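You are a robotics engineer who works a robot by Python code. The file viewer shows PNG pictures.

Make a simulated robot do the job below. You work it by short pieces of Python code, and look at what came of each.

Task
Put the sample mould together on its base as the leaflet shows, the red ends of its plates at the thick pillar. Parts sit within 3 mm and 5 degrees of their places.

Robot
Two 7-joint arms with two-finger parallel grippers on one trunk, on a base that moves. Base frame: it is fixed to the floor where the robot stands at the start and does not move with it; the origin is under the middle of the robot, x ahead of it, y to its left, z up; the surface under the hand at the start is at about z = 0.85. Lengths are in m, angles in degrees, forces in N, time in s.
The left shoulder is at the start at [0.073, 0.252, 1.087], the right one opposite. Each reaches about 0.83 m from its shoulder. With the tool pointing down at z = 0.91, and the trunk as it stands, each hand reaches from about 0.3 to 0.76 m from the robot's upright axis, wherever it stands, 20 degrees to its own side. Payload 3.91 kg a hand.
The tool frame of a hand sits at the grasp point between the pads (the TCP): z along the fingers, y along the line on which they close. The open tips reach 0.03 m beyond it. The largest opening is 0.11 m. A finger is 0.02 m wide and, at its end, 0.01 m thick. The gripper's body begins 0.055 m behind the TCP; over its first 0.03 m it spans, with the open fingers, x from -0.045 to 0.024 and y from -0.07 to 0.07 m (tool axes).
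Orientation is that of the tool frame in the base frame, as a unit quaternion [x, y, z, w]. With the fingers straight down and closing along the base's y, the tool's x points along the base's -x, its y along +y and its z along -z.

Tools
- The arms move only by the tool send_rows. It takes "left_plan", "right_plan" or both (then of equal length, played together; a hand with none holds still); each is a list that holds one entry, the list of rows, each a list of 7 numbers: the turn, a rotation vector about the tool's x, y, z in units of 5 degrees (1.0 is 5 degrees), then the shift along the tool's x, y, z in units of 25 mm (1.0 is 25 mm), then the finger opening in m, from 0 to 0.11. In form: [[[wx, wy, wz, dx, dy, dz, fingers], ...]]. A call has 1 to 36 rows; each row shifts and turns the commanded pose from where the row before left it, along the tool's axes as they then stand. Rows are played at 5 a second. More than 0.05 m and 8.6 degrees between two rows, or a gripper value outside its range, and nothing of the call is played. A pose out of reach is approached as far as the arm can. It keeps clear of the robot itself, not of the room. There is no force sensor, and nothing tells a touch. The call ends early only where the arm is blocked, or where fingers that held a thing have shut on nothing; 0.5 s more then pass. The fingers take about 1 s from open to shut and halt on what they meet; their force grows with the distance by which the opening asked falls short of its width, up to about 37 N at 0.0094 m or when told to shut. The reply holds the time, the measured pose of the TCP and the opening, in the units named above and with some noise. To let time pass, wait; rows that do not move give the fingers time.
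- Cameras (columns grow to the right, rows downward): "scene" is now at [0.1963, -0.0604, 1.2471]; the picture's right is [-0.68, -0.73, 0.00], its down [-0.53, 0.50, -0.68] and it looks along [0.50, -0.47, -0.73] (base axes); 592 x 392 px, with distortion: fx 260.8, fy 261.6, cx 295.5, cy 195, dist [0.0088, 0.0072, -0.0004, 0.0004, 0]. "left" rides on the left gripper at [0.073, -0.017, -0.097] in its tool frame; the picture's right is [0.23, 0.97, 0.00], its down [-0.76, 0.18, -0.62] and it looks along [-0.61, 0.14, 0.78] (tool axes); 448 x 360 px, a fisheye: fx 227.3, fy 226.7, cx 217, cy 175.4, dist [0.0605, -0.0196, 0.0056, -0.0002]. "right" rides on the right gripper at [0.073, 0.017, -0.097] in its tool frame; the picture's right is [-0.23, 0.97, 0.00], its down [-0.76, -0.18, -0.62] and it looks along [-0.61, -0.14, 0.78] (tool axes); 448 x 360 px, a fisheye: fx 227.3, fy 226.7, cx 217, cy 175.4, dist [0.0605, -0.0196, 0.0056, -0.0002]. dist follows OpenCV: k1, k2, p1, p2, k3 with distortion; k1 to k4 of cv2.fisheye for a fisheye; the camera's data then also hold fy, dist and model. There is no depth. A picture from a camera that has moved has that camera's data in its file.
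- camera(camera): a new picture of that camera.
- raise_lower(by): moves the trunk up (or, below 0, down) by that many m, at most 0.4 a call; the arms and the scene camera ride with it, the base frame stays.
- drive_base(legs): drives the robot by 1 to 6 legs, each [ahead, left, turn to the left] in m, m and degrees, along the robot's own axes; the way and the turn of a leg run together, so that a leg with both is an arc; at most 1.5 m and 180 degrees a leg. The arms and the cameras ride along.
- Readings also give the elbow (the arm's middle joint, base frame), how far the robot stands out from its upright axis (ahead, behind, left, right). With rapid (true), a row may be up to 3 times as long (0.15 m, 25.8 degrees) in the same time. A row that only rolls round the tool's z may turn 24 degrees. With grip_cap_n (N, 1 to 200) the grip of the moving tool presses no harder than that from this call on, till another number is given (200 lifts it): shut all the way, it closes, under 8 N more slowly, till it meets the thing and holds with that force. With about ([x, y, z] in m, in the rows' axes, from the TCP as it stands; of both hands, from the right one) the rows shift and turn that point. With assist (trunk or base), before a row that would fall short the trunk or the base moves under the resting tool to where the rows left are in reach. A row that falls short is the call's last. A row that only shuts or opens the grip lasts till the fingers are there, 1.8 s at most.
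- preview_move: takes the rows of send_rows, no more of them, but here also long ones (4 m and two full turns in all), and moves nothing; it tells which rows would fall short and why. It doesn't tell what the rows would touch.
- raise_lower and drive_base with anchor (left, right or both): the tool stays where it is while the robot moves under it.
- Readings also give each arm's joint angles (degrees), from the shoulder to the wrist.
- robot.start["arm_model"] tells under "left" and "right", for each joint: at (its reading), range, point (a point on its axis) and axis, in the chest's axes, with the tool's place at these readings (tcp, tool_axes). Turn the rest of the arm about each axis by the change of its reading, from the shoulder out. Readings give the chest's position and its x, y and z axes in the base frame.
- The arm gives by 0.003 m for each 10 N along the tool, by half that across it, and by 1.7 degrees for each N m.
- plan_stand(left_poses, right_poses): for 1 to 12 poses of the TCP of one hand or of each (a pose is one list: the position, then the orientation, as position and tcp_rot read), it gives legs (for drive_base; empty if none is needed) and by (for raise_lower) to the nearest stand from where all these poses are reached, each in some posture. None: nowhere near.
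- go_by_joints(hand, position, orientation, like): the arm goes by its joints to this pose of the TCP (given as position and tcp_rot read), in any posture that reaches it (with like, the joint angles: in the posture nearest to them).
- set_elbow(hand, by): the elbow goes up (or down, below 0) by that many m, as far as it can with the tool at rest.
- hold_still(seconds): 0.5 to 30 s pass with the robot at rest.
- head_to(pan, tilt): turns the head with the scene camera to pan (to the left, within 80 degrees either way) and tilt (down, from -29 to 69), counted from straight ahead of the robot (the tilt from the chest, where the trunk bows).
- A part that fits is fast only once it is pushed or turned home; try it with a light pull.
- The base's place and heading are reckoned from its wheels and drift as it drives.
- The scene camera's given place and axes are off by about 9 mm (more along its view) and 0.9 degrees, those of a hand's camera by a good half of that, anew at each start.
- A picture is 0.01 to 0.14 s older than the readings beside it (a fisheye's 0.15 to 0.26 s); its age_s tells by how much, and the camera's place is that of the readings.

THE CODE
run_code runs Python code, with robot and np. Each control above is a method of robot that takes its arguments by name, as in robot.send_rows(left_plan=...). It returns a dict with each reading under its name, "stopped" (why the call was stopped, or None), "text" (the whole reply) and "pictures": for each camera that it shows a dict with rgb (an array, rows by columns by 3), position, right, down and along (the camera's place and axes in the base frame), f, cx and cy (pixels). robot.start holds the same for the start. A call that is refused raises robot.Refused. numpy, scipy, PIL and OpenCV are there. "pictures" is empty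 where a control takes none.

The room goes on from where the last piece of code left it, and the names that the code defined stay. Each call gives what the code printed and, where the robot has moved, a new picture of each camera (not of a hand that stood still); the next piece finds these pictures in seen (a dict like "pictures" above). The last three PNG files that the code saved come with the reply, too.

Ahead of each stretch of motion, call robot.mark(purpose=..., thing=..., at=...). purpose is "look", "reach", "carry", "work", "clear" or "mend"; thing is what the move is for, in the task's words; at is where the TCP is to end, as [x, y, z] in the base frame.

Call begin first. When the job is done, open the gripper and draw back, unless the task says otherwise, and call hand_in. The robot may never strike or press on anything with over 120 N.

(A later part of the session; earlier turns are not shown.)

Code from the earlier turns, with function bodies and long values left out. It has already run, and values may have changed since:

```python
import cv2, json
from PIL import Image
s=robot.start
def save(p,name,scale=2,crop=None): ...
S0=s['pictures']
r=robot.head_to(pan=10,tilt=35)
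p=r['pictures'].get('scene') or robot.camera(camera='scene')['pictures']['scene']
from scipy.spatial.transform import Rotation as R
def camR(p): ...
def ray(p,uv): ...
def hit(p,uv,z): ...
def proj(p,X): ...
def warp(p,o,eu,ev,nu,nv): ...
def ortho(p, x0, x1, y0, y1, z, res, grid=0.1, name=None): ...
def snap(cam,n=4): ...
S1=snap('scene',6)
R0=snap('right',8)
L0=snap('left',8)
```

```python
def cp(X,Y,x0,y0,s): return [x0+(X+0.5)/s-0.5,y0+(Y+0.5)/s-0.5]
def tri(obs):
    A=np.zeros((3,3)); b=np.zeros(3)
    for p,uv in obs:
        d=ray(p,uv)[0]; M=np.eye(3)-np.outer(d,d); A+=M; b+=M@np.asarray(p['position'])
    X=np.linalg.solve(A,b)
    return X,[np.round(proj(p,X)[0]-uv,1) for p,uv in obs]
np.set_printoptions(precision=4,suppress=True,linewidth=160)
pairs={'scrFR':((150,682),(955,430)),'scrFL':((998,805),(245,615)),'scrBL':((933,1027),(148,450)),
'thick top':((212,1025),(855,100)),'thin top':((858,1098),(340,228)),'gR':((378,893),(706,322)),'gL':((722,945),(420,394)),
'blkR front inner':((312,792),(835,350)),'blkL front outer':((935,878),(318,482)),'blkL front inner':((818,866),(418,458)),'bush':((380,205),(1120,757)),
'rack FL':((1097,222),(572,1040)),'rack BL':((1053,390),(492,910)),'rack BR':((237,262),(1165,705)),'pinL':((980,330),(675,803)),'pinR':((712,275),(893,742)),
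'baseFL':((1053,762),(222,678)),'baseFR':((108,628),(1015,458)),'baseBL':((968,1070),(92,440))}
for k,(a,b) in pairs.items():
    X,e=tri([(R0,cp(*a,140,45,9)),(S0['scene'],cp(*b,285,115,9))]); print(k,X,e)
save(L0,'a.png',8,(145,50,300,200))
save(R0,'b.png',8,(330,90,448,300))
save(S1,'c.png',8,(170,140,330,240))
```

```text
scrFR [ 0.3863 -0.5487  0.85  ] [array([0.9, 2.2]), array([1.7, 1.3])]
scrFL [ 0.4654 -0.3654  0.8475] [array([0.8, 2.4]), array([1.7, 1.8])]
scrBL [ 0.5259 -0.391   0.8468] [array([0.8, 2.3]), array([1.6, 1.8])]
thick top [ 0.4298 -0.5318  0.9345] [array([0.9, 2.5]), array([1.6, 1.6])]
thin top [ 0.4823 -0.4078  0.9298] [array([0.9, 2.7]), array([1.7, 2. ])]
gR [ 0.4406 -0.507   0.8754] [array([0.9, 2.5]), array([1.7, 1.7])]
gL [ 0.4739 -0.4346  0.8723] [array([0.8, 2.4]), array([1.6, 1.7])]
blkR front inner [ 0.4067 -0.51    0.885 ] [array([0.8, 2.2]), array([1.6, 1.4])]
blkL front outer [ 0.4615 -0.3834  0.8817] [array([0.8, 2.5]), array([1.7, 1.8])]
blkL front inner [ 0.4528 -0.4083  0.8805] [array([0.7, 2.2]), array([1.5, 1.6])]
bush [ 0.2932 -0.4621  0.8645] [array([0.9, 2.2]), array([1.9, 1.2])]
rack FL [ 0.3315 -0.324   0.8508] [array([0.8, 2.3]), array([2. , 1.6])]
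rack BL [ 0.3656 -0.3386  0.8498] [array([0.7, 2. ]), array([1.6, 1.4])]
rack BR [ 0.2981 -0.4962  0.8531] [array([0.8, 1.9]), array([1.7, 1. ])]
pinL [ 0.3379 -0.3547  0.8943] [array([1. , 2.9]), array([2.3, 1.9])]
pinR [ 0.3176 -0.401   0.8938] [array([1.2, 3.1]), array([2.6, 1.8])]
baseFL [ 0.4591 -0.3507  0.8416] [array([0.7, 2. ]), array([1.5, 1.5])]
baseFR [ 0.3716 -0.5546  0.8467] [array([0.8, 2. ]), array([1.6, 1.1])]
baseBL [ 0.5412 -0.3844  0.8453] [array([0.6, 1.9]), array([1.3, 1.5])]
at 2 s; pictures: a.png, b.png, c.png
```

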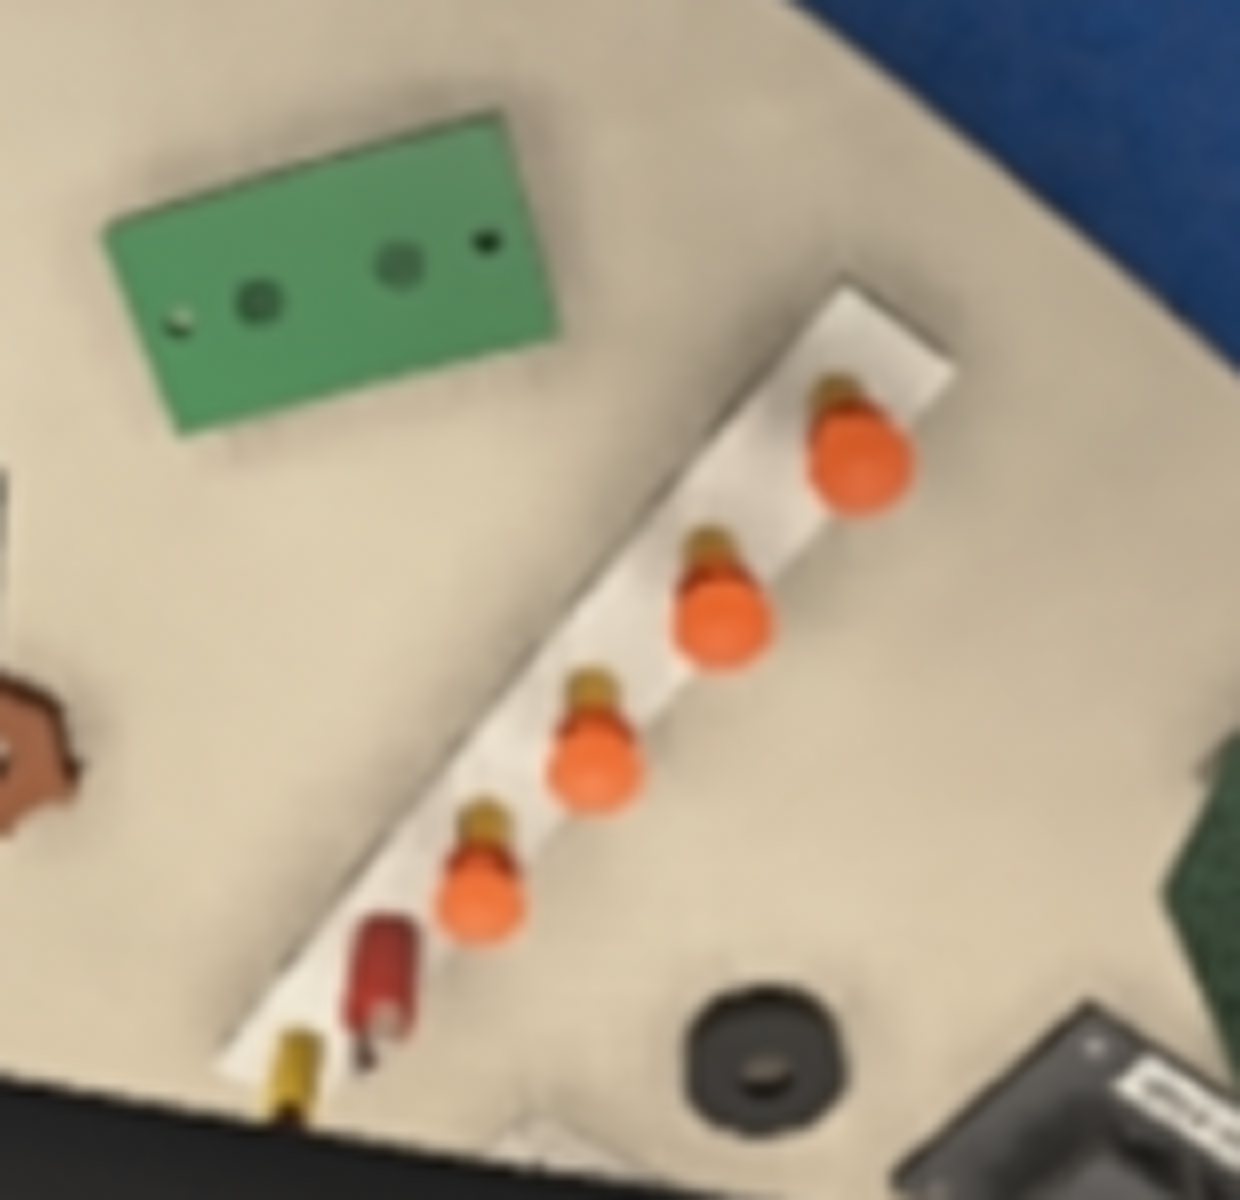

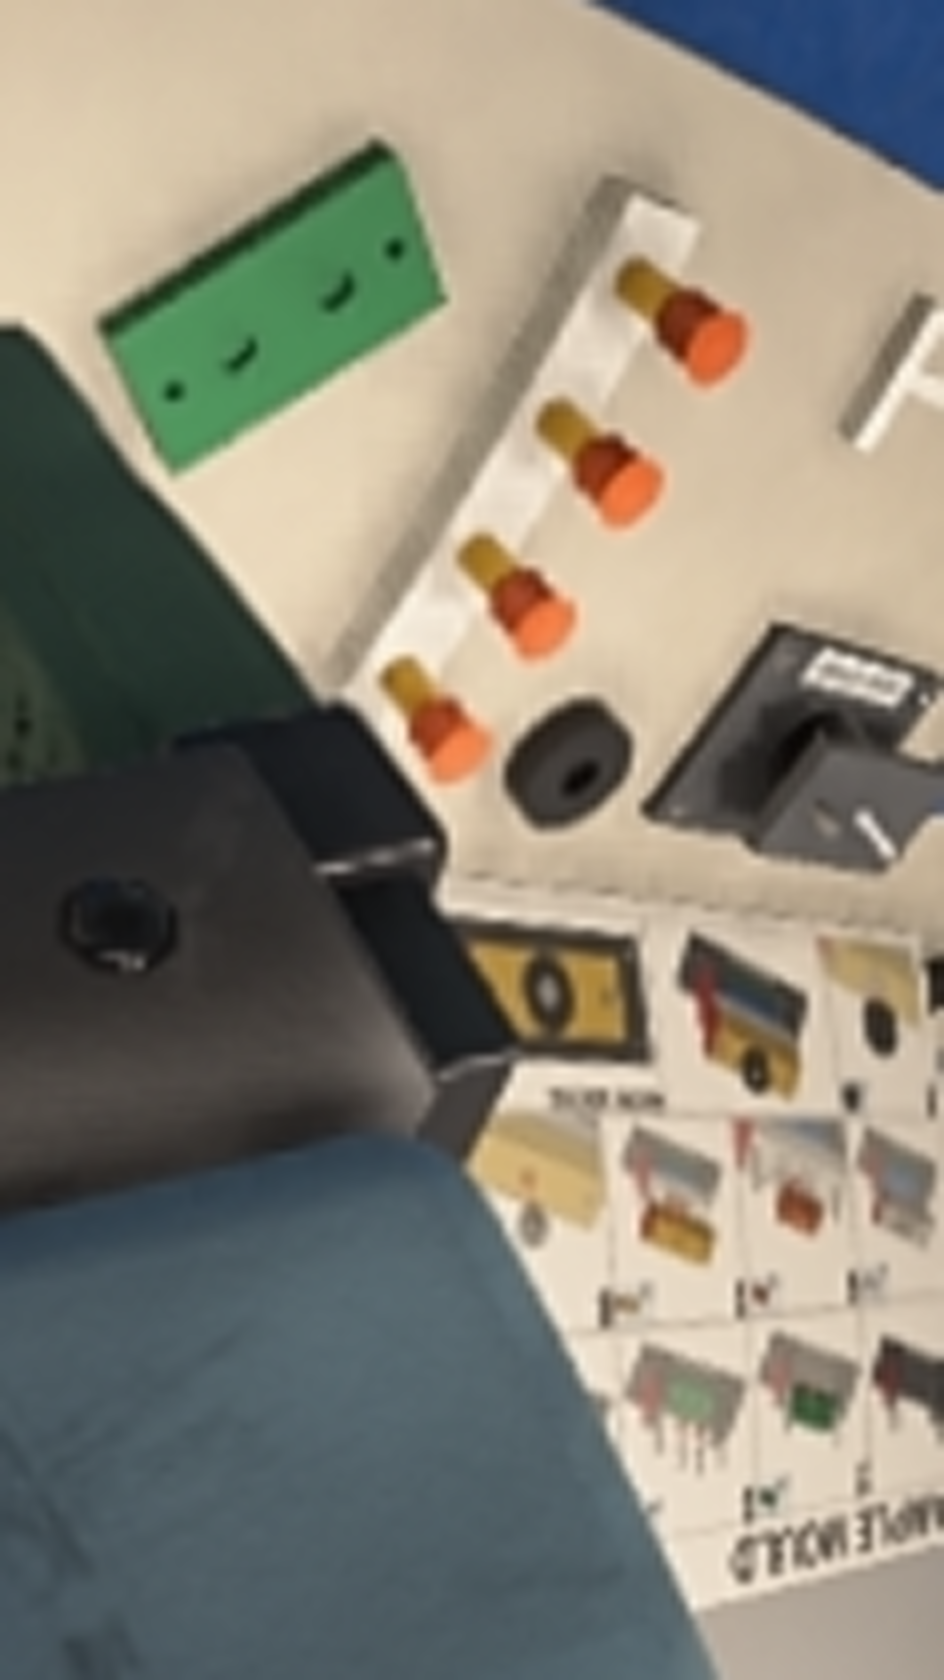

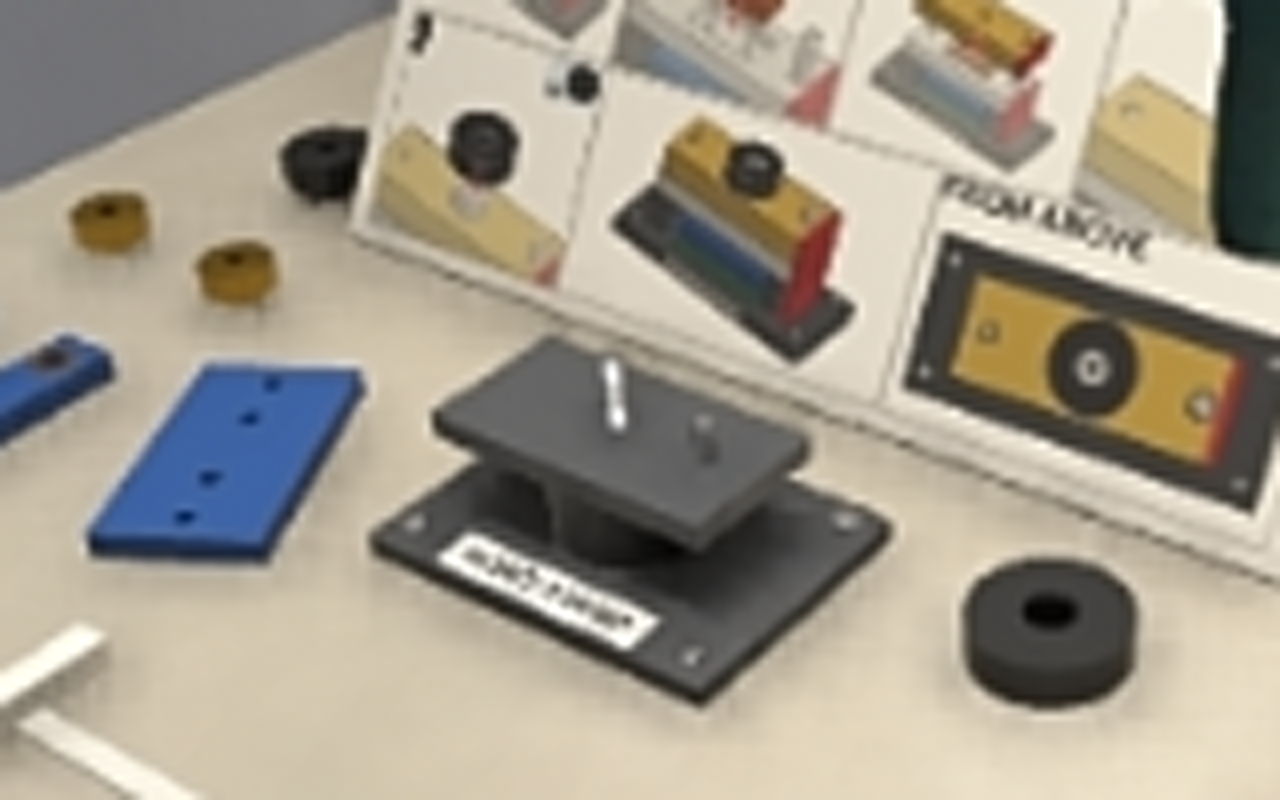

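```python
from scipy.optimize import least_squares
AM=s['arm_model']
def fk(h,q,allp=False):
    m=AM[h]; Rr=np.eye(3); t=np.zeros(3); pts=[]
    for i in range(7):
        a=np.array(m['axis'][i]); a=a/np.linalg.norm(a); p=np.array(m['point'][i])
        pts.append(Rr@p+t)
        Ri=R.from_rotvec(a*np.radians(q[i]-m['at'][i])).as_matrix()
        t=Rr@(p-Ri@p)+t; Rr=Rr@Ri
    P=Rr@np.array(m['tcp'])+t; T=Rr@np.array(m['tool_axes']).T
    return (P,T,np.array(pts)) if allp else (P,T)
def Rdown(psi): return R.from_euler('z',psi,degrees=True).as_matrix()@np.diag([-1.,1,-1])
def Q(psi): return list(R.from_matrix(Rdown(psi)).as_quat())
C0=np.array(s['chest position']); CA0=np.array(s['chest axes']).T
P,T=fk('left',s['left_joint angles']); print(C0+CA0@P,CA0@T)
def pose(p,psi): return [float(a) for a in list(p)+Q(psi)]
Lp=[pose([0.50,-0.09,0.875],-63),pose([0.457,-0.47,0.885],-113),pose([0.457,-0.47,1.0],-113),pose([0.338,-0.355,0.91],-113),pose([0.76,0.38,0.875],4),pose([0.76,0.38,1.0],4),pose([0.72,0.09,0.88],-23)]
print(robot.plan_stand(left_poses=Lp))
Rp=[pose([0.24,-0.70,0.875],-109),pose([0.457,-0.47,0.92],67),pose([0.457,-0.47,1.0],67),pose([0.53,-0.94,0.875],30),pose([0.17,-0.90,0.875],-36),pose([0.293,-0.462,0.89],67)]
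print(robot.plan_stand(right_poses=Rp,left_poses=[pose([0.457,-0.47,0.97],-60)]))
print(robot.preview_move(left_plan=[[[0,0,12,2,0,6,0.08]]]))
```

```text
[ 0.4296 -0.0471  1.1915] [[-1.     -0.0012  0.0007]
 [-0.0012  1.      0.0007]
 [-0.0008  0.0006 -1.    ]]
{'stopped': None, 'text': 'legs: [[0.15, -0.15, 0.0], [0.0, 0.0, -30.0]]\nby: 0.1', 'legs': [[0.15, -0.15, 0.0], [0.0, 0.0, -30.0]], 'by': 0.1, 'pictures': {}}
{'stopped': None, 'text': 'legs: [[0.075, -0.45, 0.0], [0.0, 0.0, -30.0]]\nby: 0.1', 'legs': [[0.075, -0.45, 0.0], [0.0, 0.0, -30.0]], 'by': 0.1, 'pictures': {}}
{'stopped': None, 'text': 'every row is in reach', 'every row is in reach': '', 'pictures': {}}
at 2 s; pictures: scene
```

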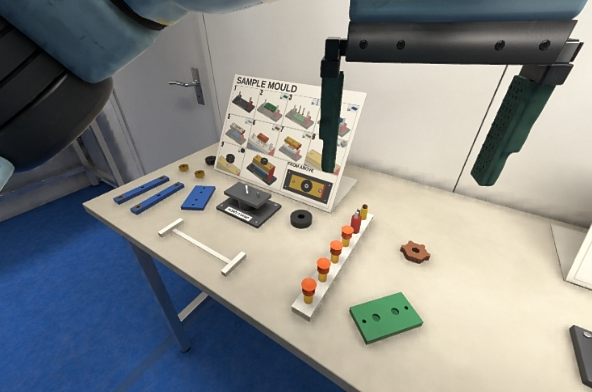

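```python
def chest(st):
    x,y,hd,dz=st; Rz=R.from_euler('z',hd,degrees=True).as_matrix()
    return np.array([x,y,0])+Rz@np.array([0.0598,0.0014,1.0976+dz]),Rz@CA0
def ik(h,P,T,st,q0,w=0.002,mid=0.0):
    C,CA=chest(st) if len(st)==4 else st
    Pc=CA.T@(np.array(P)-C); Tc=CA.T@T
    rg=np.array(AM[h]['range']); q0=np.clip(np.array(q0,float),rg[:,0]+0.1,rg[:,1]-0.1)
    def f(q):
        p,t=fk(h,q); mg=np.minimum(q-rg[:,0],rg[:,1]-q)
        return np.r_[(p-Pc)*100,R.from_matrix(Tc.T@t).as_rotvec()*30,(q-q0)*w,mid*np.maximum(0,25-mg)]
    so=least_squares(f,q0,bounds=(rg[:,0],rg[:,1]),max_nfev=40)
    q=so.x; return q,np.linalg.norm(so.fun[:6])/100,np.minimum(q-rg[:,0],rg[:,1]-q).min(),C+CA@fk(h,q,True)[2][3]
nT=np.array([0.9245,-0.381]); tT=np.array([0.381,0.9245])
LP=[([0.50,-0.09,0.875],-63),([0.457,-0.47,0.885],-113),([0.457,-0.47,1.0],-113),([0.338,-0.355,0.91],-113),([0.76,0.38,1.0],4),([0.76,0.38,0.875],4),([0.72,0.09,0.88],-23)]
import time
t0=time.time()
for n,t,hd,dz in [(0.05,0.0,-45,0),(0.08,0.0,-40,0.0)]:
    xy=n*nT+t*tT; st=(xy[0],xy[1],hd,dz); print(st)
    q=s['left_joint angles']
    for P,psi in LP:
        q,e,mg,el=ik('left',P,Rdown(psi),st,q,mid=0.01); print(P,psi,q.round(0),round(e,4),round(mg),el)
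print(time.time()-t0)
for h in ('left','right'):
    P,T,pts=fk(h,[0,0,0,2,0,0,0],True); print(pts,P,T)
```

```text
(np.float64(0.046225), np.float64(-0.01905), -45, 0)
[0.5, -0.09, 0.875] -63 [116.  67. -90. 136.  86. -88.  51.] 0.0001 8 [0.5996 0.2019 1.0756]
[0.457, -0.47, 0.885] -113 [119.  -3. -89.  52.  88. -90. -13.] 0.0001 20 [ 0.4793 -0.1622  1.0782]
[0.457, -0.47, 1.0] -113 [135.  -5. -97.  47. 106. -94. -16.] 0.0 18 [ 0.4641 -0.1627  1.1628]
[0.338, -0.355, 0.91] -113 [ 132.    8. -100.   98.  100.  -80.   20.] 0.0 31 [ 0.5248 -0.1138  1.1461]
[0.76, 0.38, 1.0] 4 [ 89. 111. -58.  69.  99. -96.  10.] 0.0 19 [0.4538 0.3836 1.1517]
[0.76, 0.38, 0.875] 4 [ 90. 110. -80.  72. 106. -75.  10.] 0.0 37 [0.4595 0.3834 1.135 ]
[0.72, 0.09, 0.88] -23 [ 97.  93. -71. 104.  90. -86.  34.] 0.0 29 [0.5273 0.3302 1.0913]
(np.float64(0.07396), np.float64(-0.03048), -40, 0.0)
[0.5, -0.09, 0.875] -63 [116.  59. -89. 137.  86. -90.  55.] 0.0001 7 [0.6197 0.1944 1.07  ]
[0.457, -0.47, 0.885] -113 [119. -11. -89.  50.  88. -90. -13.] 0.0001 12 [ 0.483  -0.1625  1.0775]
[0.457, -0.47, 1.0] -113 [135. -13. -95.  45. 105. -94. -16.] 0.0001 10 [ 0.4675 -0.1629  1.1611]
[0.338, -0.355, 0.91] -113 [130.   1. -97.  97.  98. -82.  22.] 0.0 24 [ 0.5314 -0.1175  1.1372]
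[0.76, 0.38, 1.0] 4 [ 89. 109. -55.  75.  98. -97.  14.] 0.0 18 [0.4552 0.4017 1.1469]
[0.76, 0.38, 0.875] 4 [ 87. 108. -75.  78. 104. -75.  14.] 0.0 39 [0.4602 0.4011 1.1351]
[0.72, 0.09, 0.88] -23 [ 96.  88. -68. 108.  88. -88.  37.] 0.0 27 [0.5409 0.3411 1.0808]
0.9182510375976562
[[ 0.02    0.182   0.    ]
 [ 0.02    0.252   0.    ]
 [ 0.02    0.252  -0.0998]
 [ 0.05    0.252  -0.3328]
 [ 0.0235  0.252  -0.4321]
 [ 0.0307  0.252  -0.6408]
 [ 0.0326  0.2521 -0.6958]] [ 0.0373  0.252  -0.8306] [[-0.9994  0.      0.0349]
 [ 0.      1.     -0.0001]
 [-0.0349 -0.0001 -0.9994]]
[[ 0.02   -0.182   0.    ]
 [ 0.02   -0.252   0.    ]
 [ 0.02   -0.252  -0.0998]
 [ 0.05   -0.252  -0.3328]
 [ 0.0235 -0.252  -0.4321]
 [ 0.0307 -0.2519 -0.6409]
 [ 0.0327 -0.2519 -0.6959]] [ 0.0373 -0.2519 -0.8308] [[-0.9994 -0.0002  0.0348]
 [-0.0002  1.      0.0001]
 [-0.0348  0.0001 -0.9994]]
at 2 s; pictures: none, as the robot has not moved
```

```python
robot.mark(purpose="look",thing="mould plates and insert",at=s['right_position'])
r=robot.head_to(pan=-80,tilt=35)
S2=snap('scene',4)
save(S2,'a.png',2.5)
save(L0,'b.png',10,(60,90,170,200))
save(L0,'c.png',10,(275,125,385,235))
```

```text
at 4 s; pictures: scene, a.png, b.png, c.png
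```

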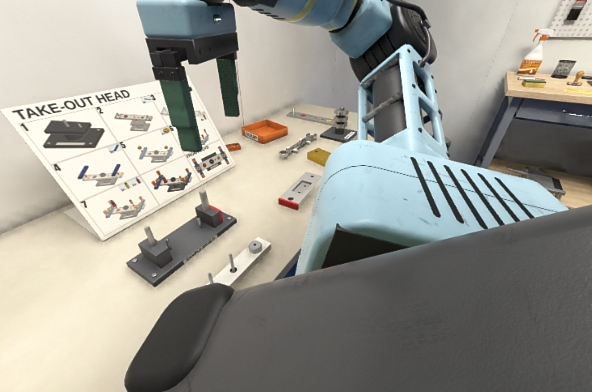

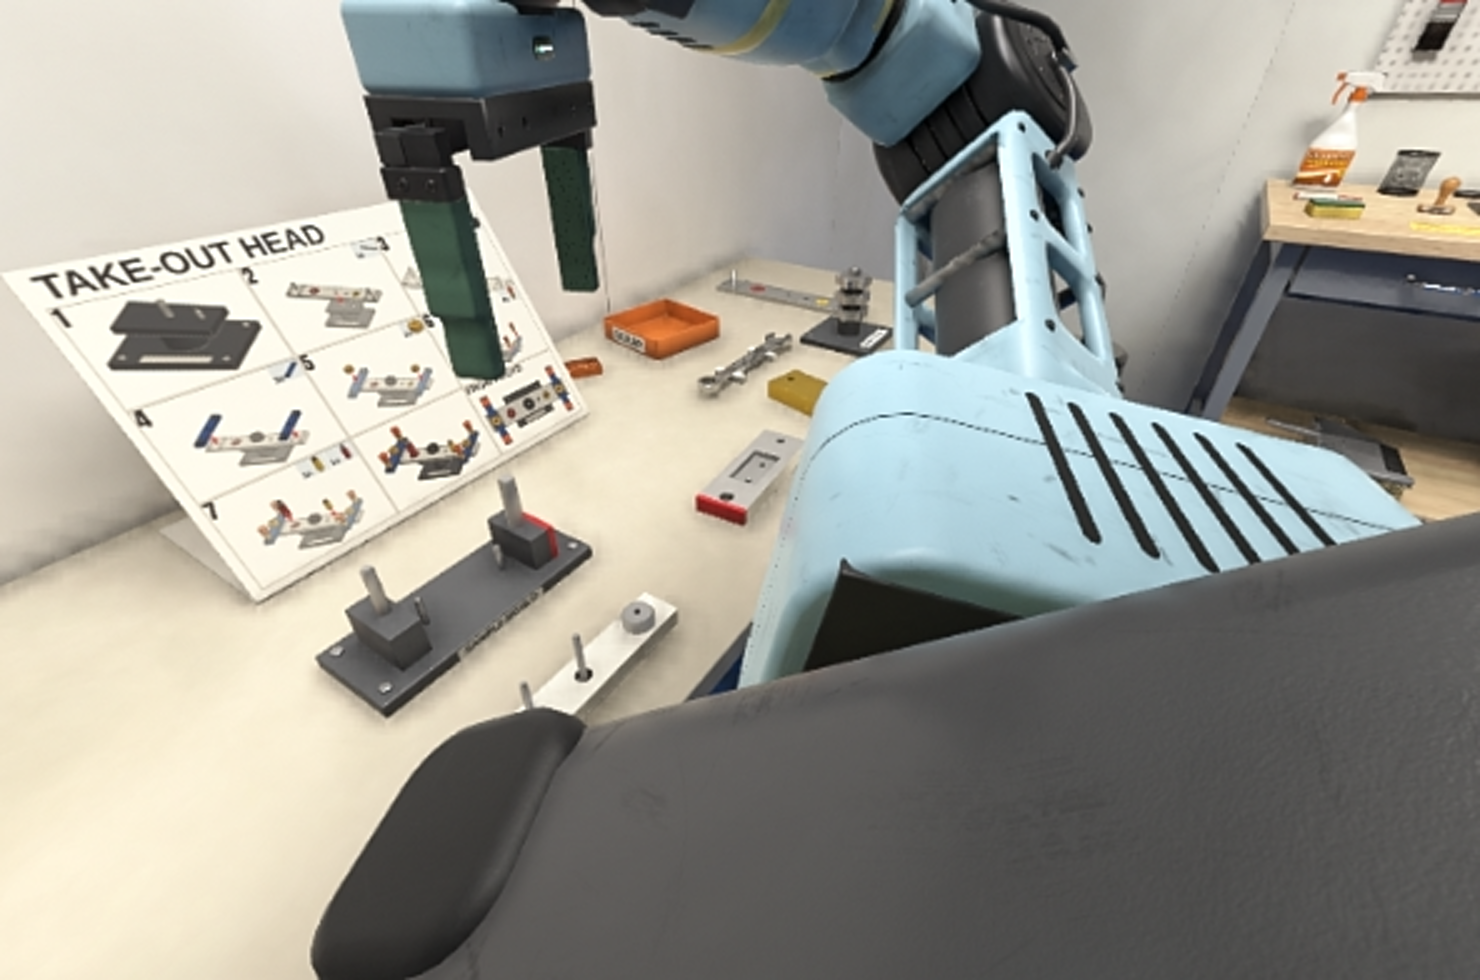

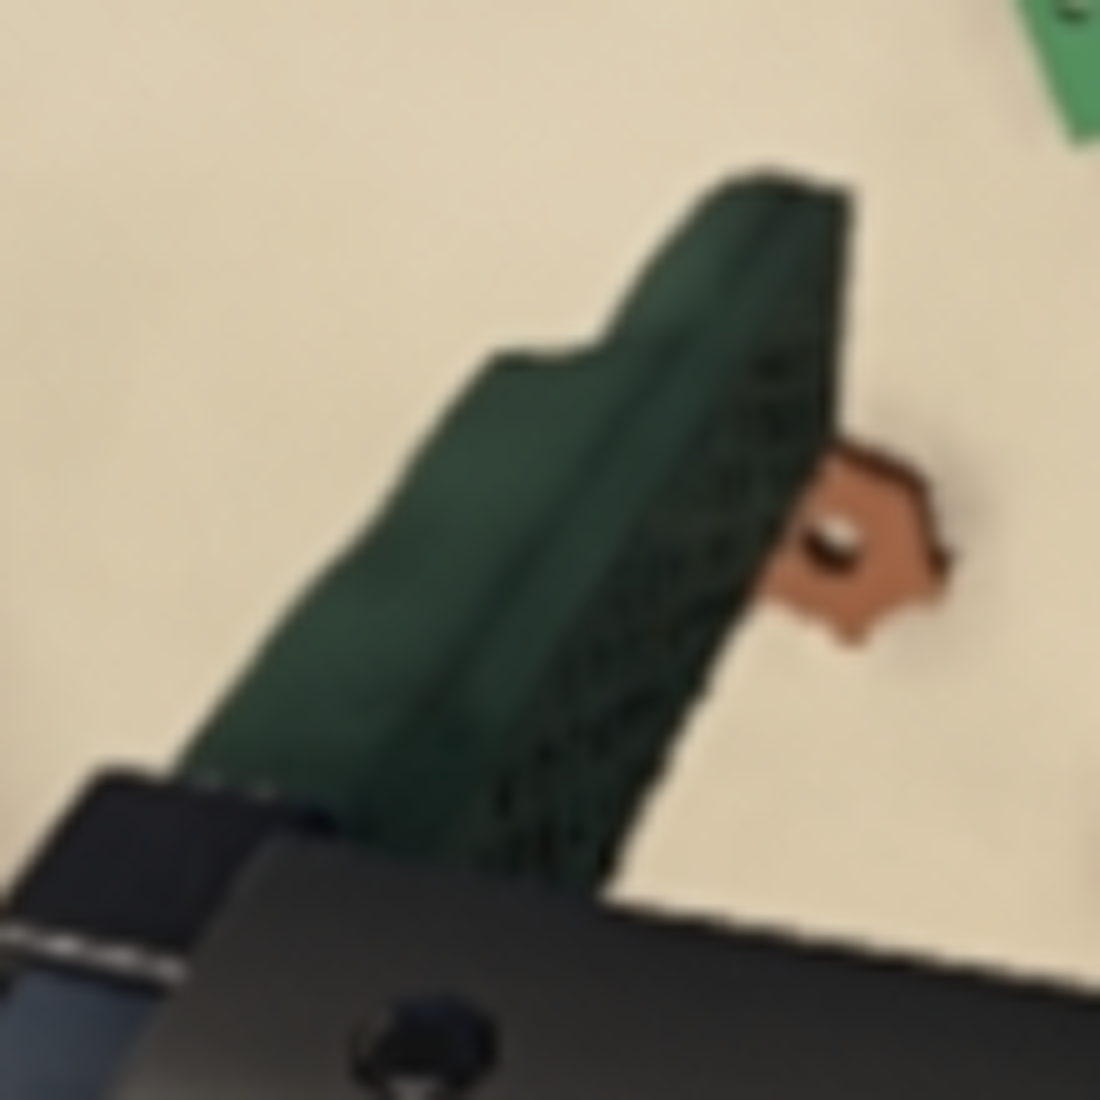

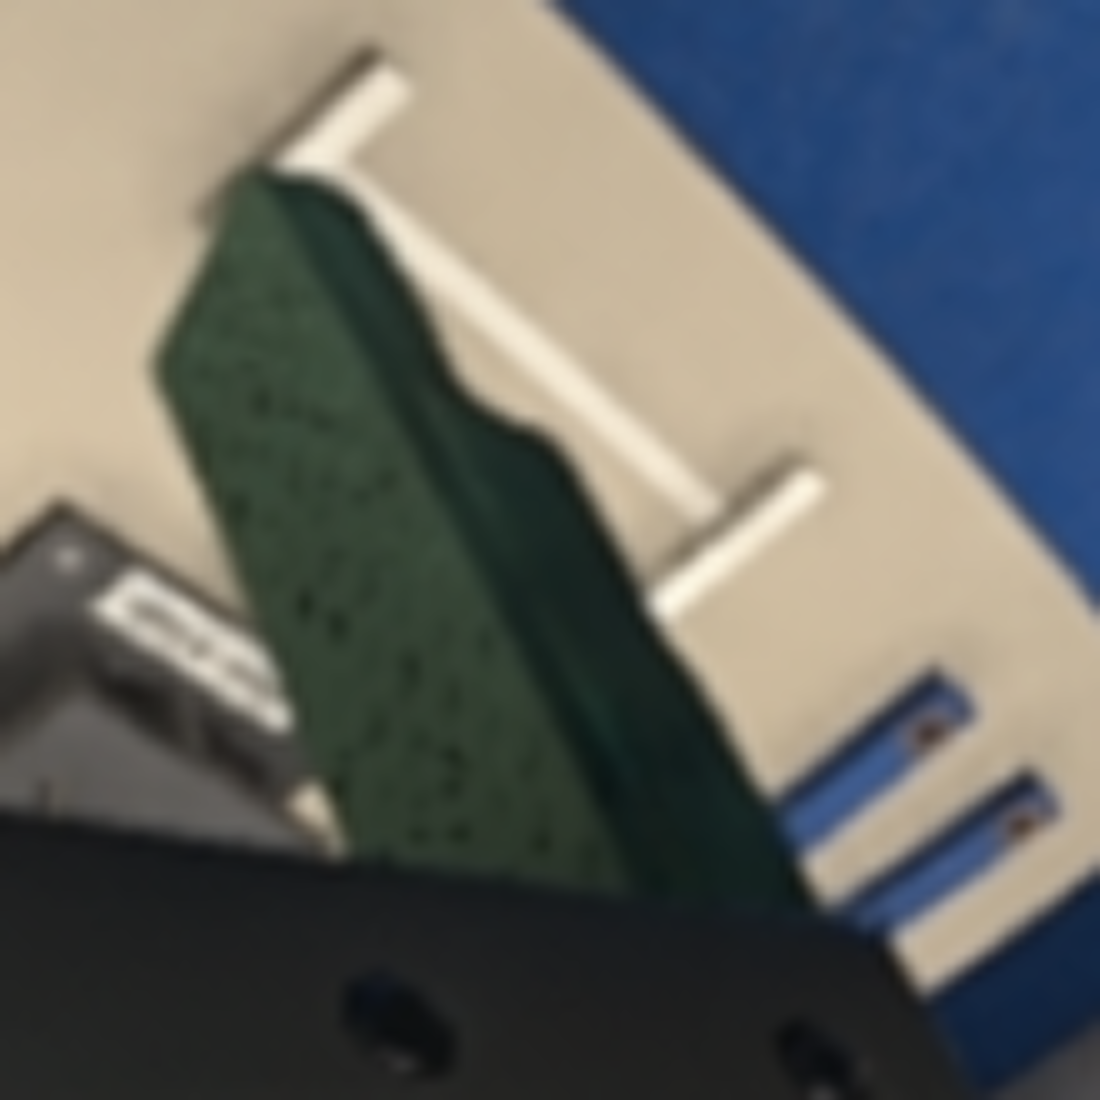

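```python
print('bench corner',hit(S2,[506,94],0.9))
gl=[cp(*a,145,50,8) for a in [(178,322),(259,301),(399,265),(487,241)]]
gr=[cp(*a,330,90,8) for a in [(174,390),(238,352),(335,288),(394,247)]]
G=[tri([(L0,a),(R0,b)]) for a,b in zip(gl,gr)]
for g in G: print(g)
gh=hit(L0,gl,0.848); print(gh, np.degrees(np.arctan2(*(gh[0]-gh[3])[[1,0]])))
CMD={h:[np.array(s[h+'_position']),R.from_quat(s[h+'_tcp_rot']).as_matrix(),0.11] for h in ('left','right')}
LAST=dict(s); LOG=[]
def toR(o): return Rdown(o) if np.isscalar(o) else np.asarray(o)
def traj(h,wps,v=0.04,w=7.5,blend=0.04,acc=3,n=None):
    # wps: list of (pos, psi or R or None, grip or None); smooth path through blended corners
    P=[CMD[h][0]];Rs=[CMD[h][1]];Gs=[CMD[h][2]]
    for p,o,g in wps:
        P.append(P[-1] if p is None else np.array(p,float)); Rs.append(Rs[-1] if o is None else toR(o)); Gs.append(Gs[-1] if g is None else g)
    P=np.array(P); Gs=np.array(Gs); K=len(P)-1
    rv=[R.from_matrix(Rs[i].T@Rs[i+1]).as_rotvec() for i in range(K)]
    L=np.array([max(np.linalg.norm(P[i+1]-P[i]),np.degrees(np.linalg.norm(rv[i]))/w*v,1e-6) for i in range(K)])
    Sx=np.r_[0,np.cumsum(L)]; tot=Sx[-1]
    N=n or max(2,int(np.ceil(tot/v+min(acc,1+2*tot/v)-1)))
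    sp=np.array([min(1,(i+1)/acc,(N-i)/acc) for i in range(N)]); ss=np.cumsum(sp)/sp.sum()*tot
    out=[]
    for x in ss:
        f=np.clip((x-Sx[:-1])/L,0,1)
        for i in range(1,K):
            b=min(blend,L[i-1]/2,L[i]/2)
            if abs(x-Sx[i])<b:
                u=(x-Sx[i]+b)/(2*b); f[i-1]=1-b*(1-u)**2/L[i-1]; f[i]=b*u*u/L[i]
        Rr=Rs[0]
        for i in range(K): Rr=Rr@R.from_rotvec(rv[i]*f[i]).as_matrix()
        out.append((P[0]+f@np.diff(P,axis=0),Rr,float(np.clip(Gs[0]+f@np.diff(Gs),0,0.11))))
    return out
def torows(h,tr):
    p,Rr,_=CMD[h]; rows=[]
    for p2,R2,g in tr:
        rows.append([float(a) for a in np.r_[np.degrees(R.from_matrix(Rr.T@R2).as_rotvec())/5,Rr.T@(p2-p)/0.025,g]]); p,Rr=p2,R2
    return rows
def yaw(T): return np.degrees(np.arctan2(-T[1,0],-T[0,0]))
def report(r,h):
    T=R.from_quat(r[h+'_tcp_rot']).as_matrix()
    print(h,'t',r['time'],'stop',r['stopped'],'pos',r[h+'_position'],'err mm',((np.array(r[h+'_position'])-CMD[h][0])*1000).round(1),'rot err',np.degrees(R.from_matrix(T@CMD[h][1].T).as_rotvec()).round(2),'psi %.1f'%yaw(T),'grip',r[h+'_grip_width'])
    print('   q',r[h+'_joint angles'],'elbow',r[h+'_elbow'],'base',r['robot x, y, heading'],'chest',r['chest position'])
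def play(h,tr,**kw):
    global LAST
    while tr:
        part,tr=tr[:36],tr[36:]
        r=robot.send_rows(**{h+'_plan':[torows(h,part)]},**kw)
        CMD[h]=list(part[-1]); LAST=r; LOG.append((h,list(CMD[h]),r))
        if r['stopped']: print(r['text']); break
    report(r,h); return r
def move(h,wps,kw={},**k): return play(h,traj(h,wps,**k),**kw)
def prev(h,wps,**k):
    tr=traj(h,wps,**k)
    if len(tr)>36: tr=tr[::-2][::-1]
    t=robot.preview_move(**{h+'_plan':[torows(h,tr)]})['text']; print(len(tr),t); return t.startswith('every')
def grip(h,g,**kw): return play(h,[(CMD[h][0],CMD[h][1],g)],**kw)
gc=gh.mean(0)
wp=[([gc[0],gc[1],0.97],-63,0.085)]
if prev('left',wp):
    robot.mark(purpose="reach",thing="green plate",at=[gc[0],gc[1],0.872])
    robot.head_to(pan=-5,tilt=48)
    r=move('left',wp)
    print(r['pictures'].keys())
    L1=snap('left',6); S3=snap('scene',4)
    print({a:b for a,b in L1.items() if a!='rgb'})
    save(L1,'a.png',3)
```

```text
bench corner [-0.6945 -1.7151  0.9   ]
(array([ 0.5094, -0.132 ,  0.8516]), [array([-0.9,  1.4]), array([ 0.4, -1.3])])
(array([ 0.4994, -0.1126,  0.8533]), [array([-0.8,  1.2]), array([ 0.3, -1.2])])
(array([ 0.4837, -0.0808,  0.8526]), [array([-0.8,  1.1]), array([ 0.3, -1.1])])
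(array([ 0.4732, -0.0613,  0.8525]), [array([-0.8,  1.1]), array([ 0.3, -1. ])])
[[ 0.5075 -0.1311  0.848 ]
 [ 0.4983 -0.112   0.848 ]
 [ 0.4825 -0.0799  0.848 ]
 [ 0.472  -0.0603  0.848 ]] -63.414608543669
11 every row is in reach
left t 8.4 stop None pos [0.4909, -0.0972, 0.9708] err mm [ 0.8 -1.4  0.8] rot err [ 0.    0.   -0.03] psi -63.0 grip 0.0851
   q [128.2, -4.3, -87.0, 73.6, 96.6, -94.4, 15.3] elbow [0.3978, 0.1955, 1.13] base [-0.0039, -0.0017, 0.1] chest [0.0558, -0.0001, 1.0972]
dict_keys([])
{'position': array([ 0.4419, -0.0397,  1.0676]), 'right': array([ 0.7657,  0.6432, -0.001 ]), 'down': array([ 0.5042, -0.5992,  0.622 ]), 'along': array([ 0.3994, -0.4768, -0.783 ]), 'f': 227.3, 'cx': 217.0, 'cy': 175.4, 'fy': 226.7, 'dist': array([ 0.0605, -0.0196,  0.0056, -0.0002]), 'model': 'fisheye', 'age_s': 0.183}
at 8 s; pictures: scene, left, a.png
```

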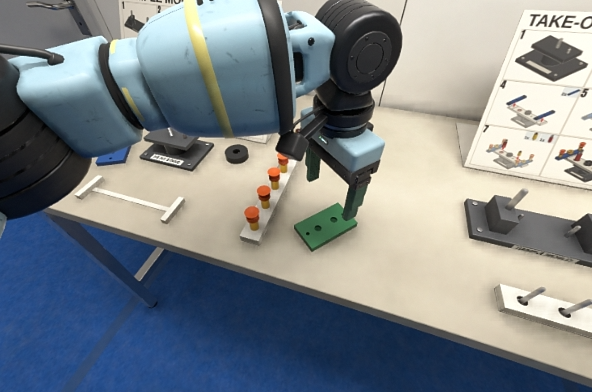

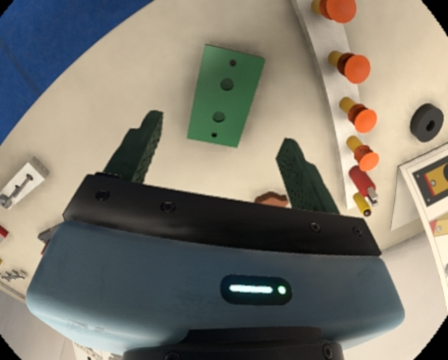

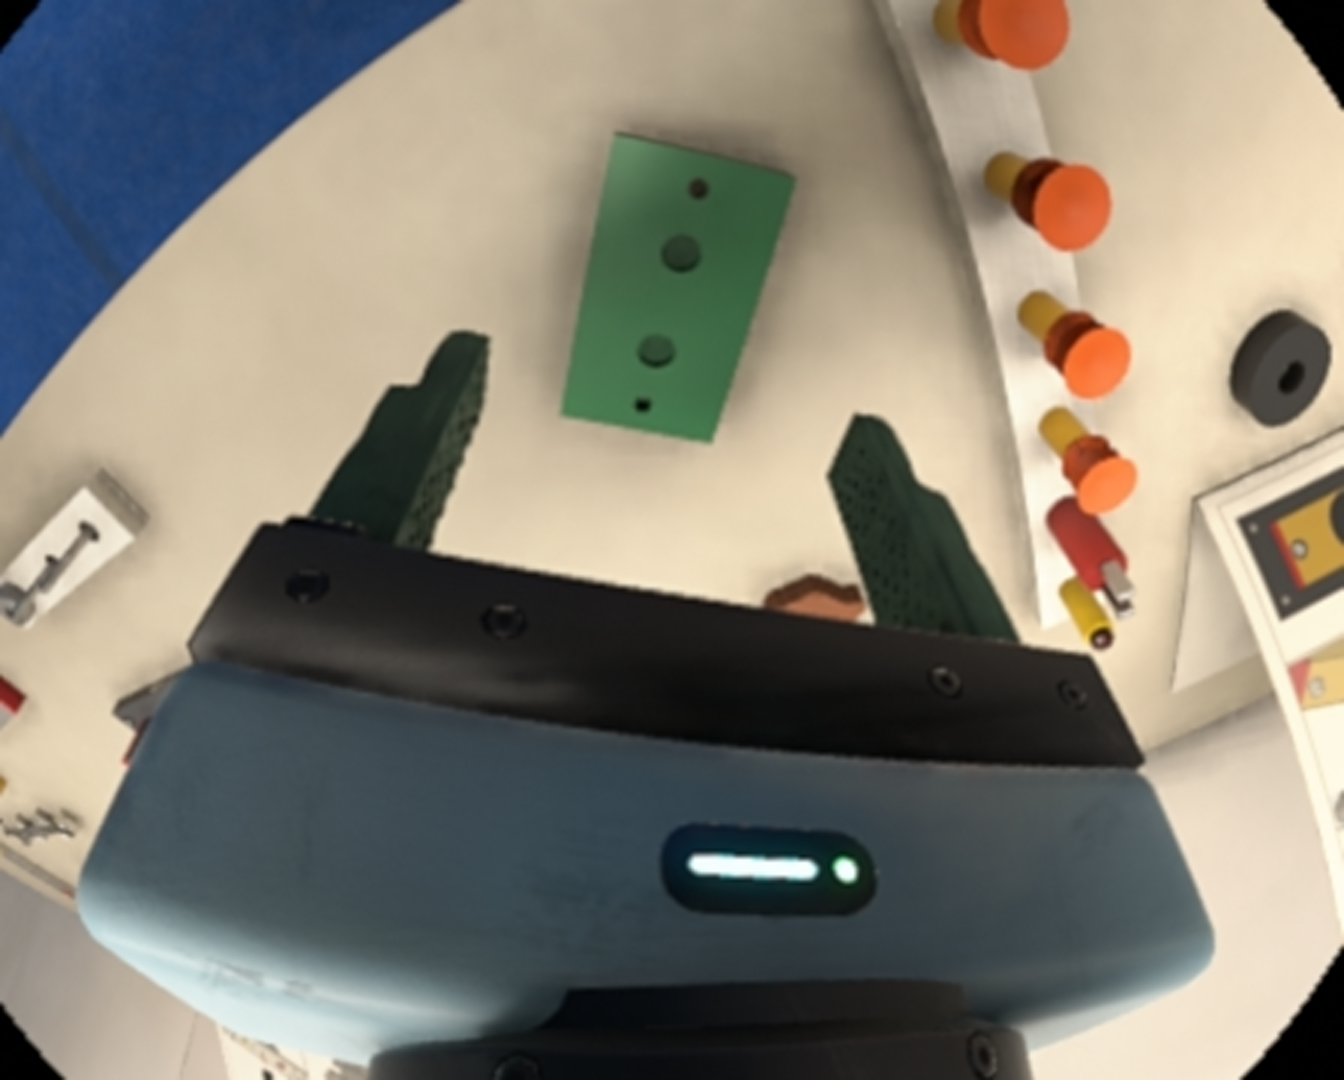

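```python
def orth(M):
    U,_,V=np.linalg.svd(M); return U@V
def mount(p,r,h):
    T=R.from_quat(r[h+'_tcp_rot']).as_matrix()
    Pf,Tf=fk(h,r[h+'_joint angles']); CA=np.array(r['chest axes']).T; Pf=np.array(r['chest position'])+CA@Pf; Tf=CA@Tf
    return T.T@(p['position']-np.array(r[h+'_position'])),T.T@camR(p),Tf.T@(p['position']-Pf),Tf.T@camR(p)
for a in (mount(L0,s,'left'),mount(L1,r,'left'),mount(R0,s,'right')): print(a[0],a[2],a[1].T.ravel())
print(CMD['left'][1].T@camR(L1))
for i in range(3): print(robot.camera(camera='left')['pictures']['left']['position'])
print(seen['left']['position'], r['right_position'], robot.camera(camera='right')['pictures']['right']['position'])
save(L1,'a.png',10,(170,35,280,155))
save(L1,'b.png',8,(130,95,310,175))
```

```text
[ 0.0723 -0.0171 -0.0963] [ 0.0731 -0.0172 -0.0952] [ 0.2258  0.9743  0.0003 -0.7627  0.177  -0.6221 -0.6061  0.1402  0.783 ]
[ 0.0735 -0.0176 -0.0968] [ 0.0728 -0.0174 -0.0985] [ 0.2259  0.9741  0.001  -0.7627  0.1776 -0.622  -0.6061  0.1397  0.783 ]
[ 0.0739  0.0169 -0.0972] [ 0.0733  0.0171 -0.0966] [-0.2255  0.9743  0.     -0.7623 -0.1764 -0.6229 -0.6069 -0.1405  0.7823]
[[ 0.2255 -0.7628 -0.6062]
 [ 0.9743  0.1772  0.1394]
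 [ 0.001  -0.622   0.783 ]]
[ 0.4419 -0.0397  1.0676]
[ 0.4419 -0.0397  1.0676]
[ 0.4419 -0.0397  1.0676]
[ 0.4419 -0.0397  1.0676] [0.2969, -0.4006, 1.1752] [ 0.223  -0.3836  1.2724]
at 8 s; pictures: a.png, b.png
```

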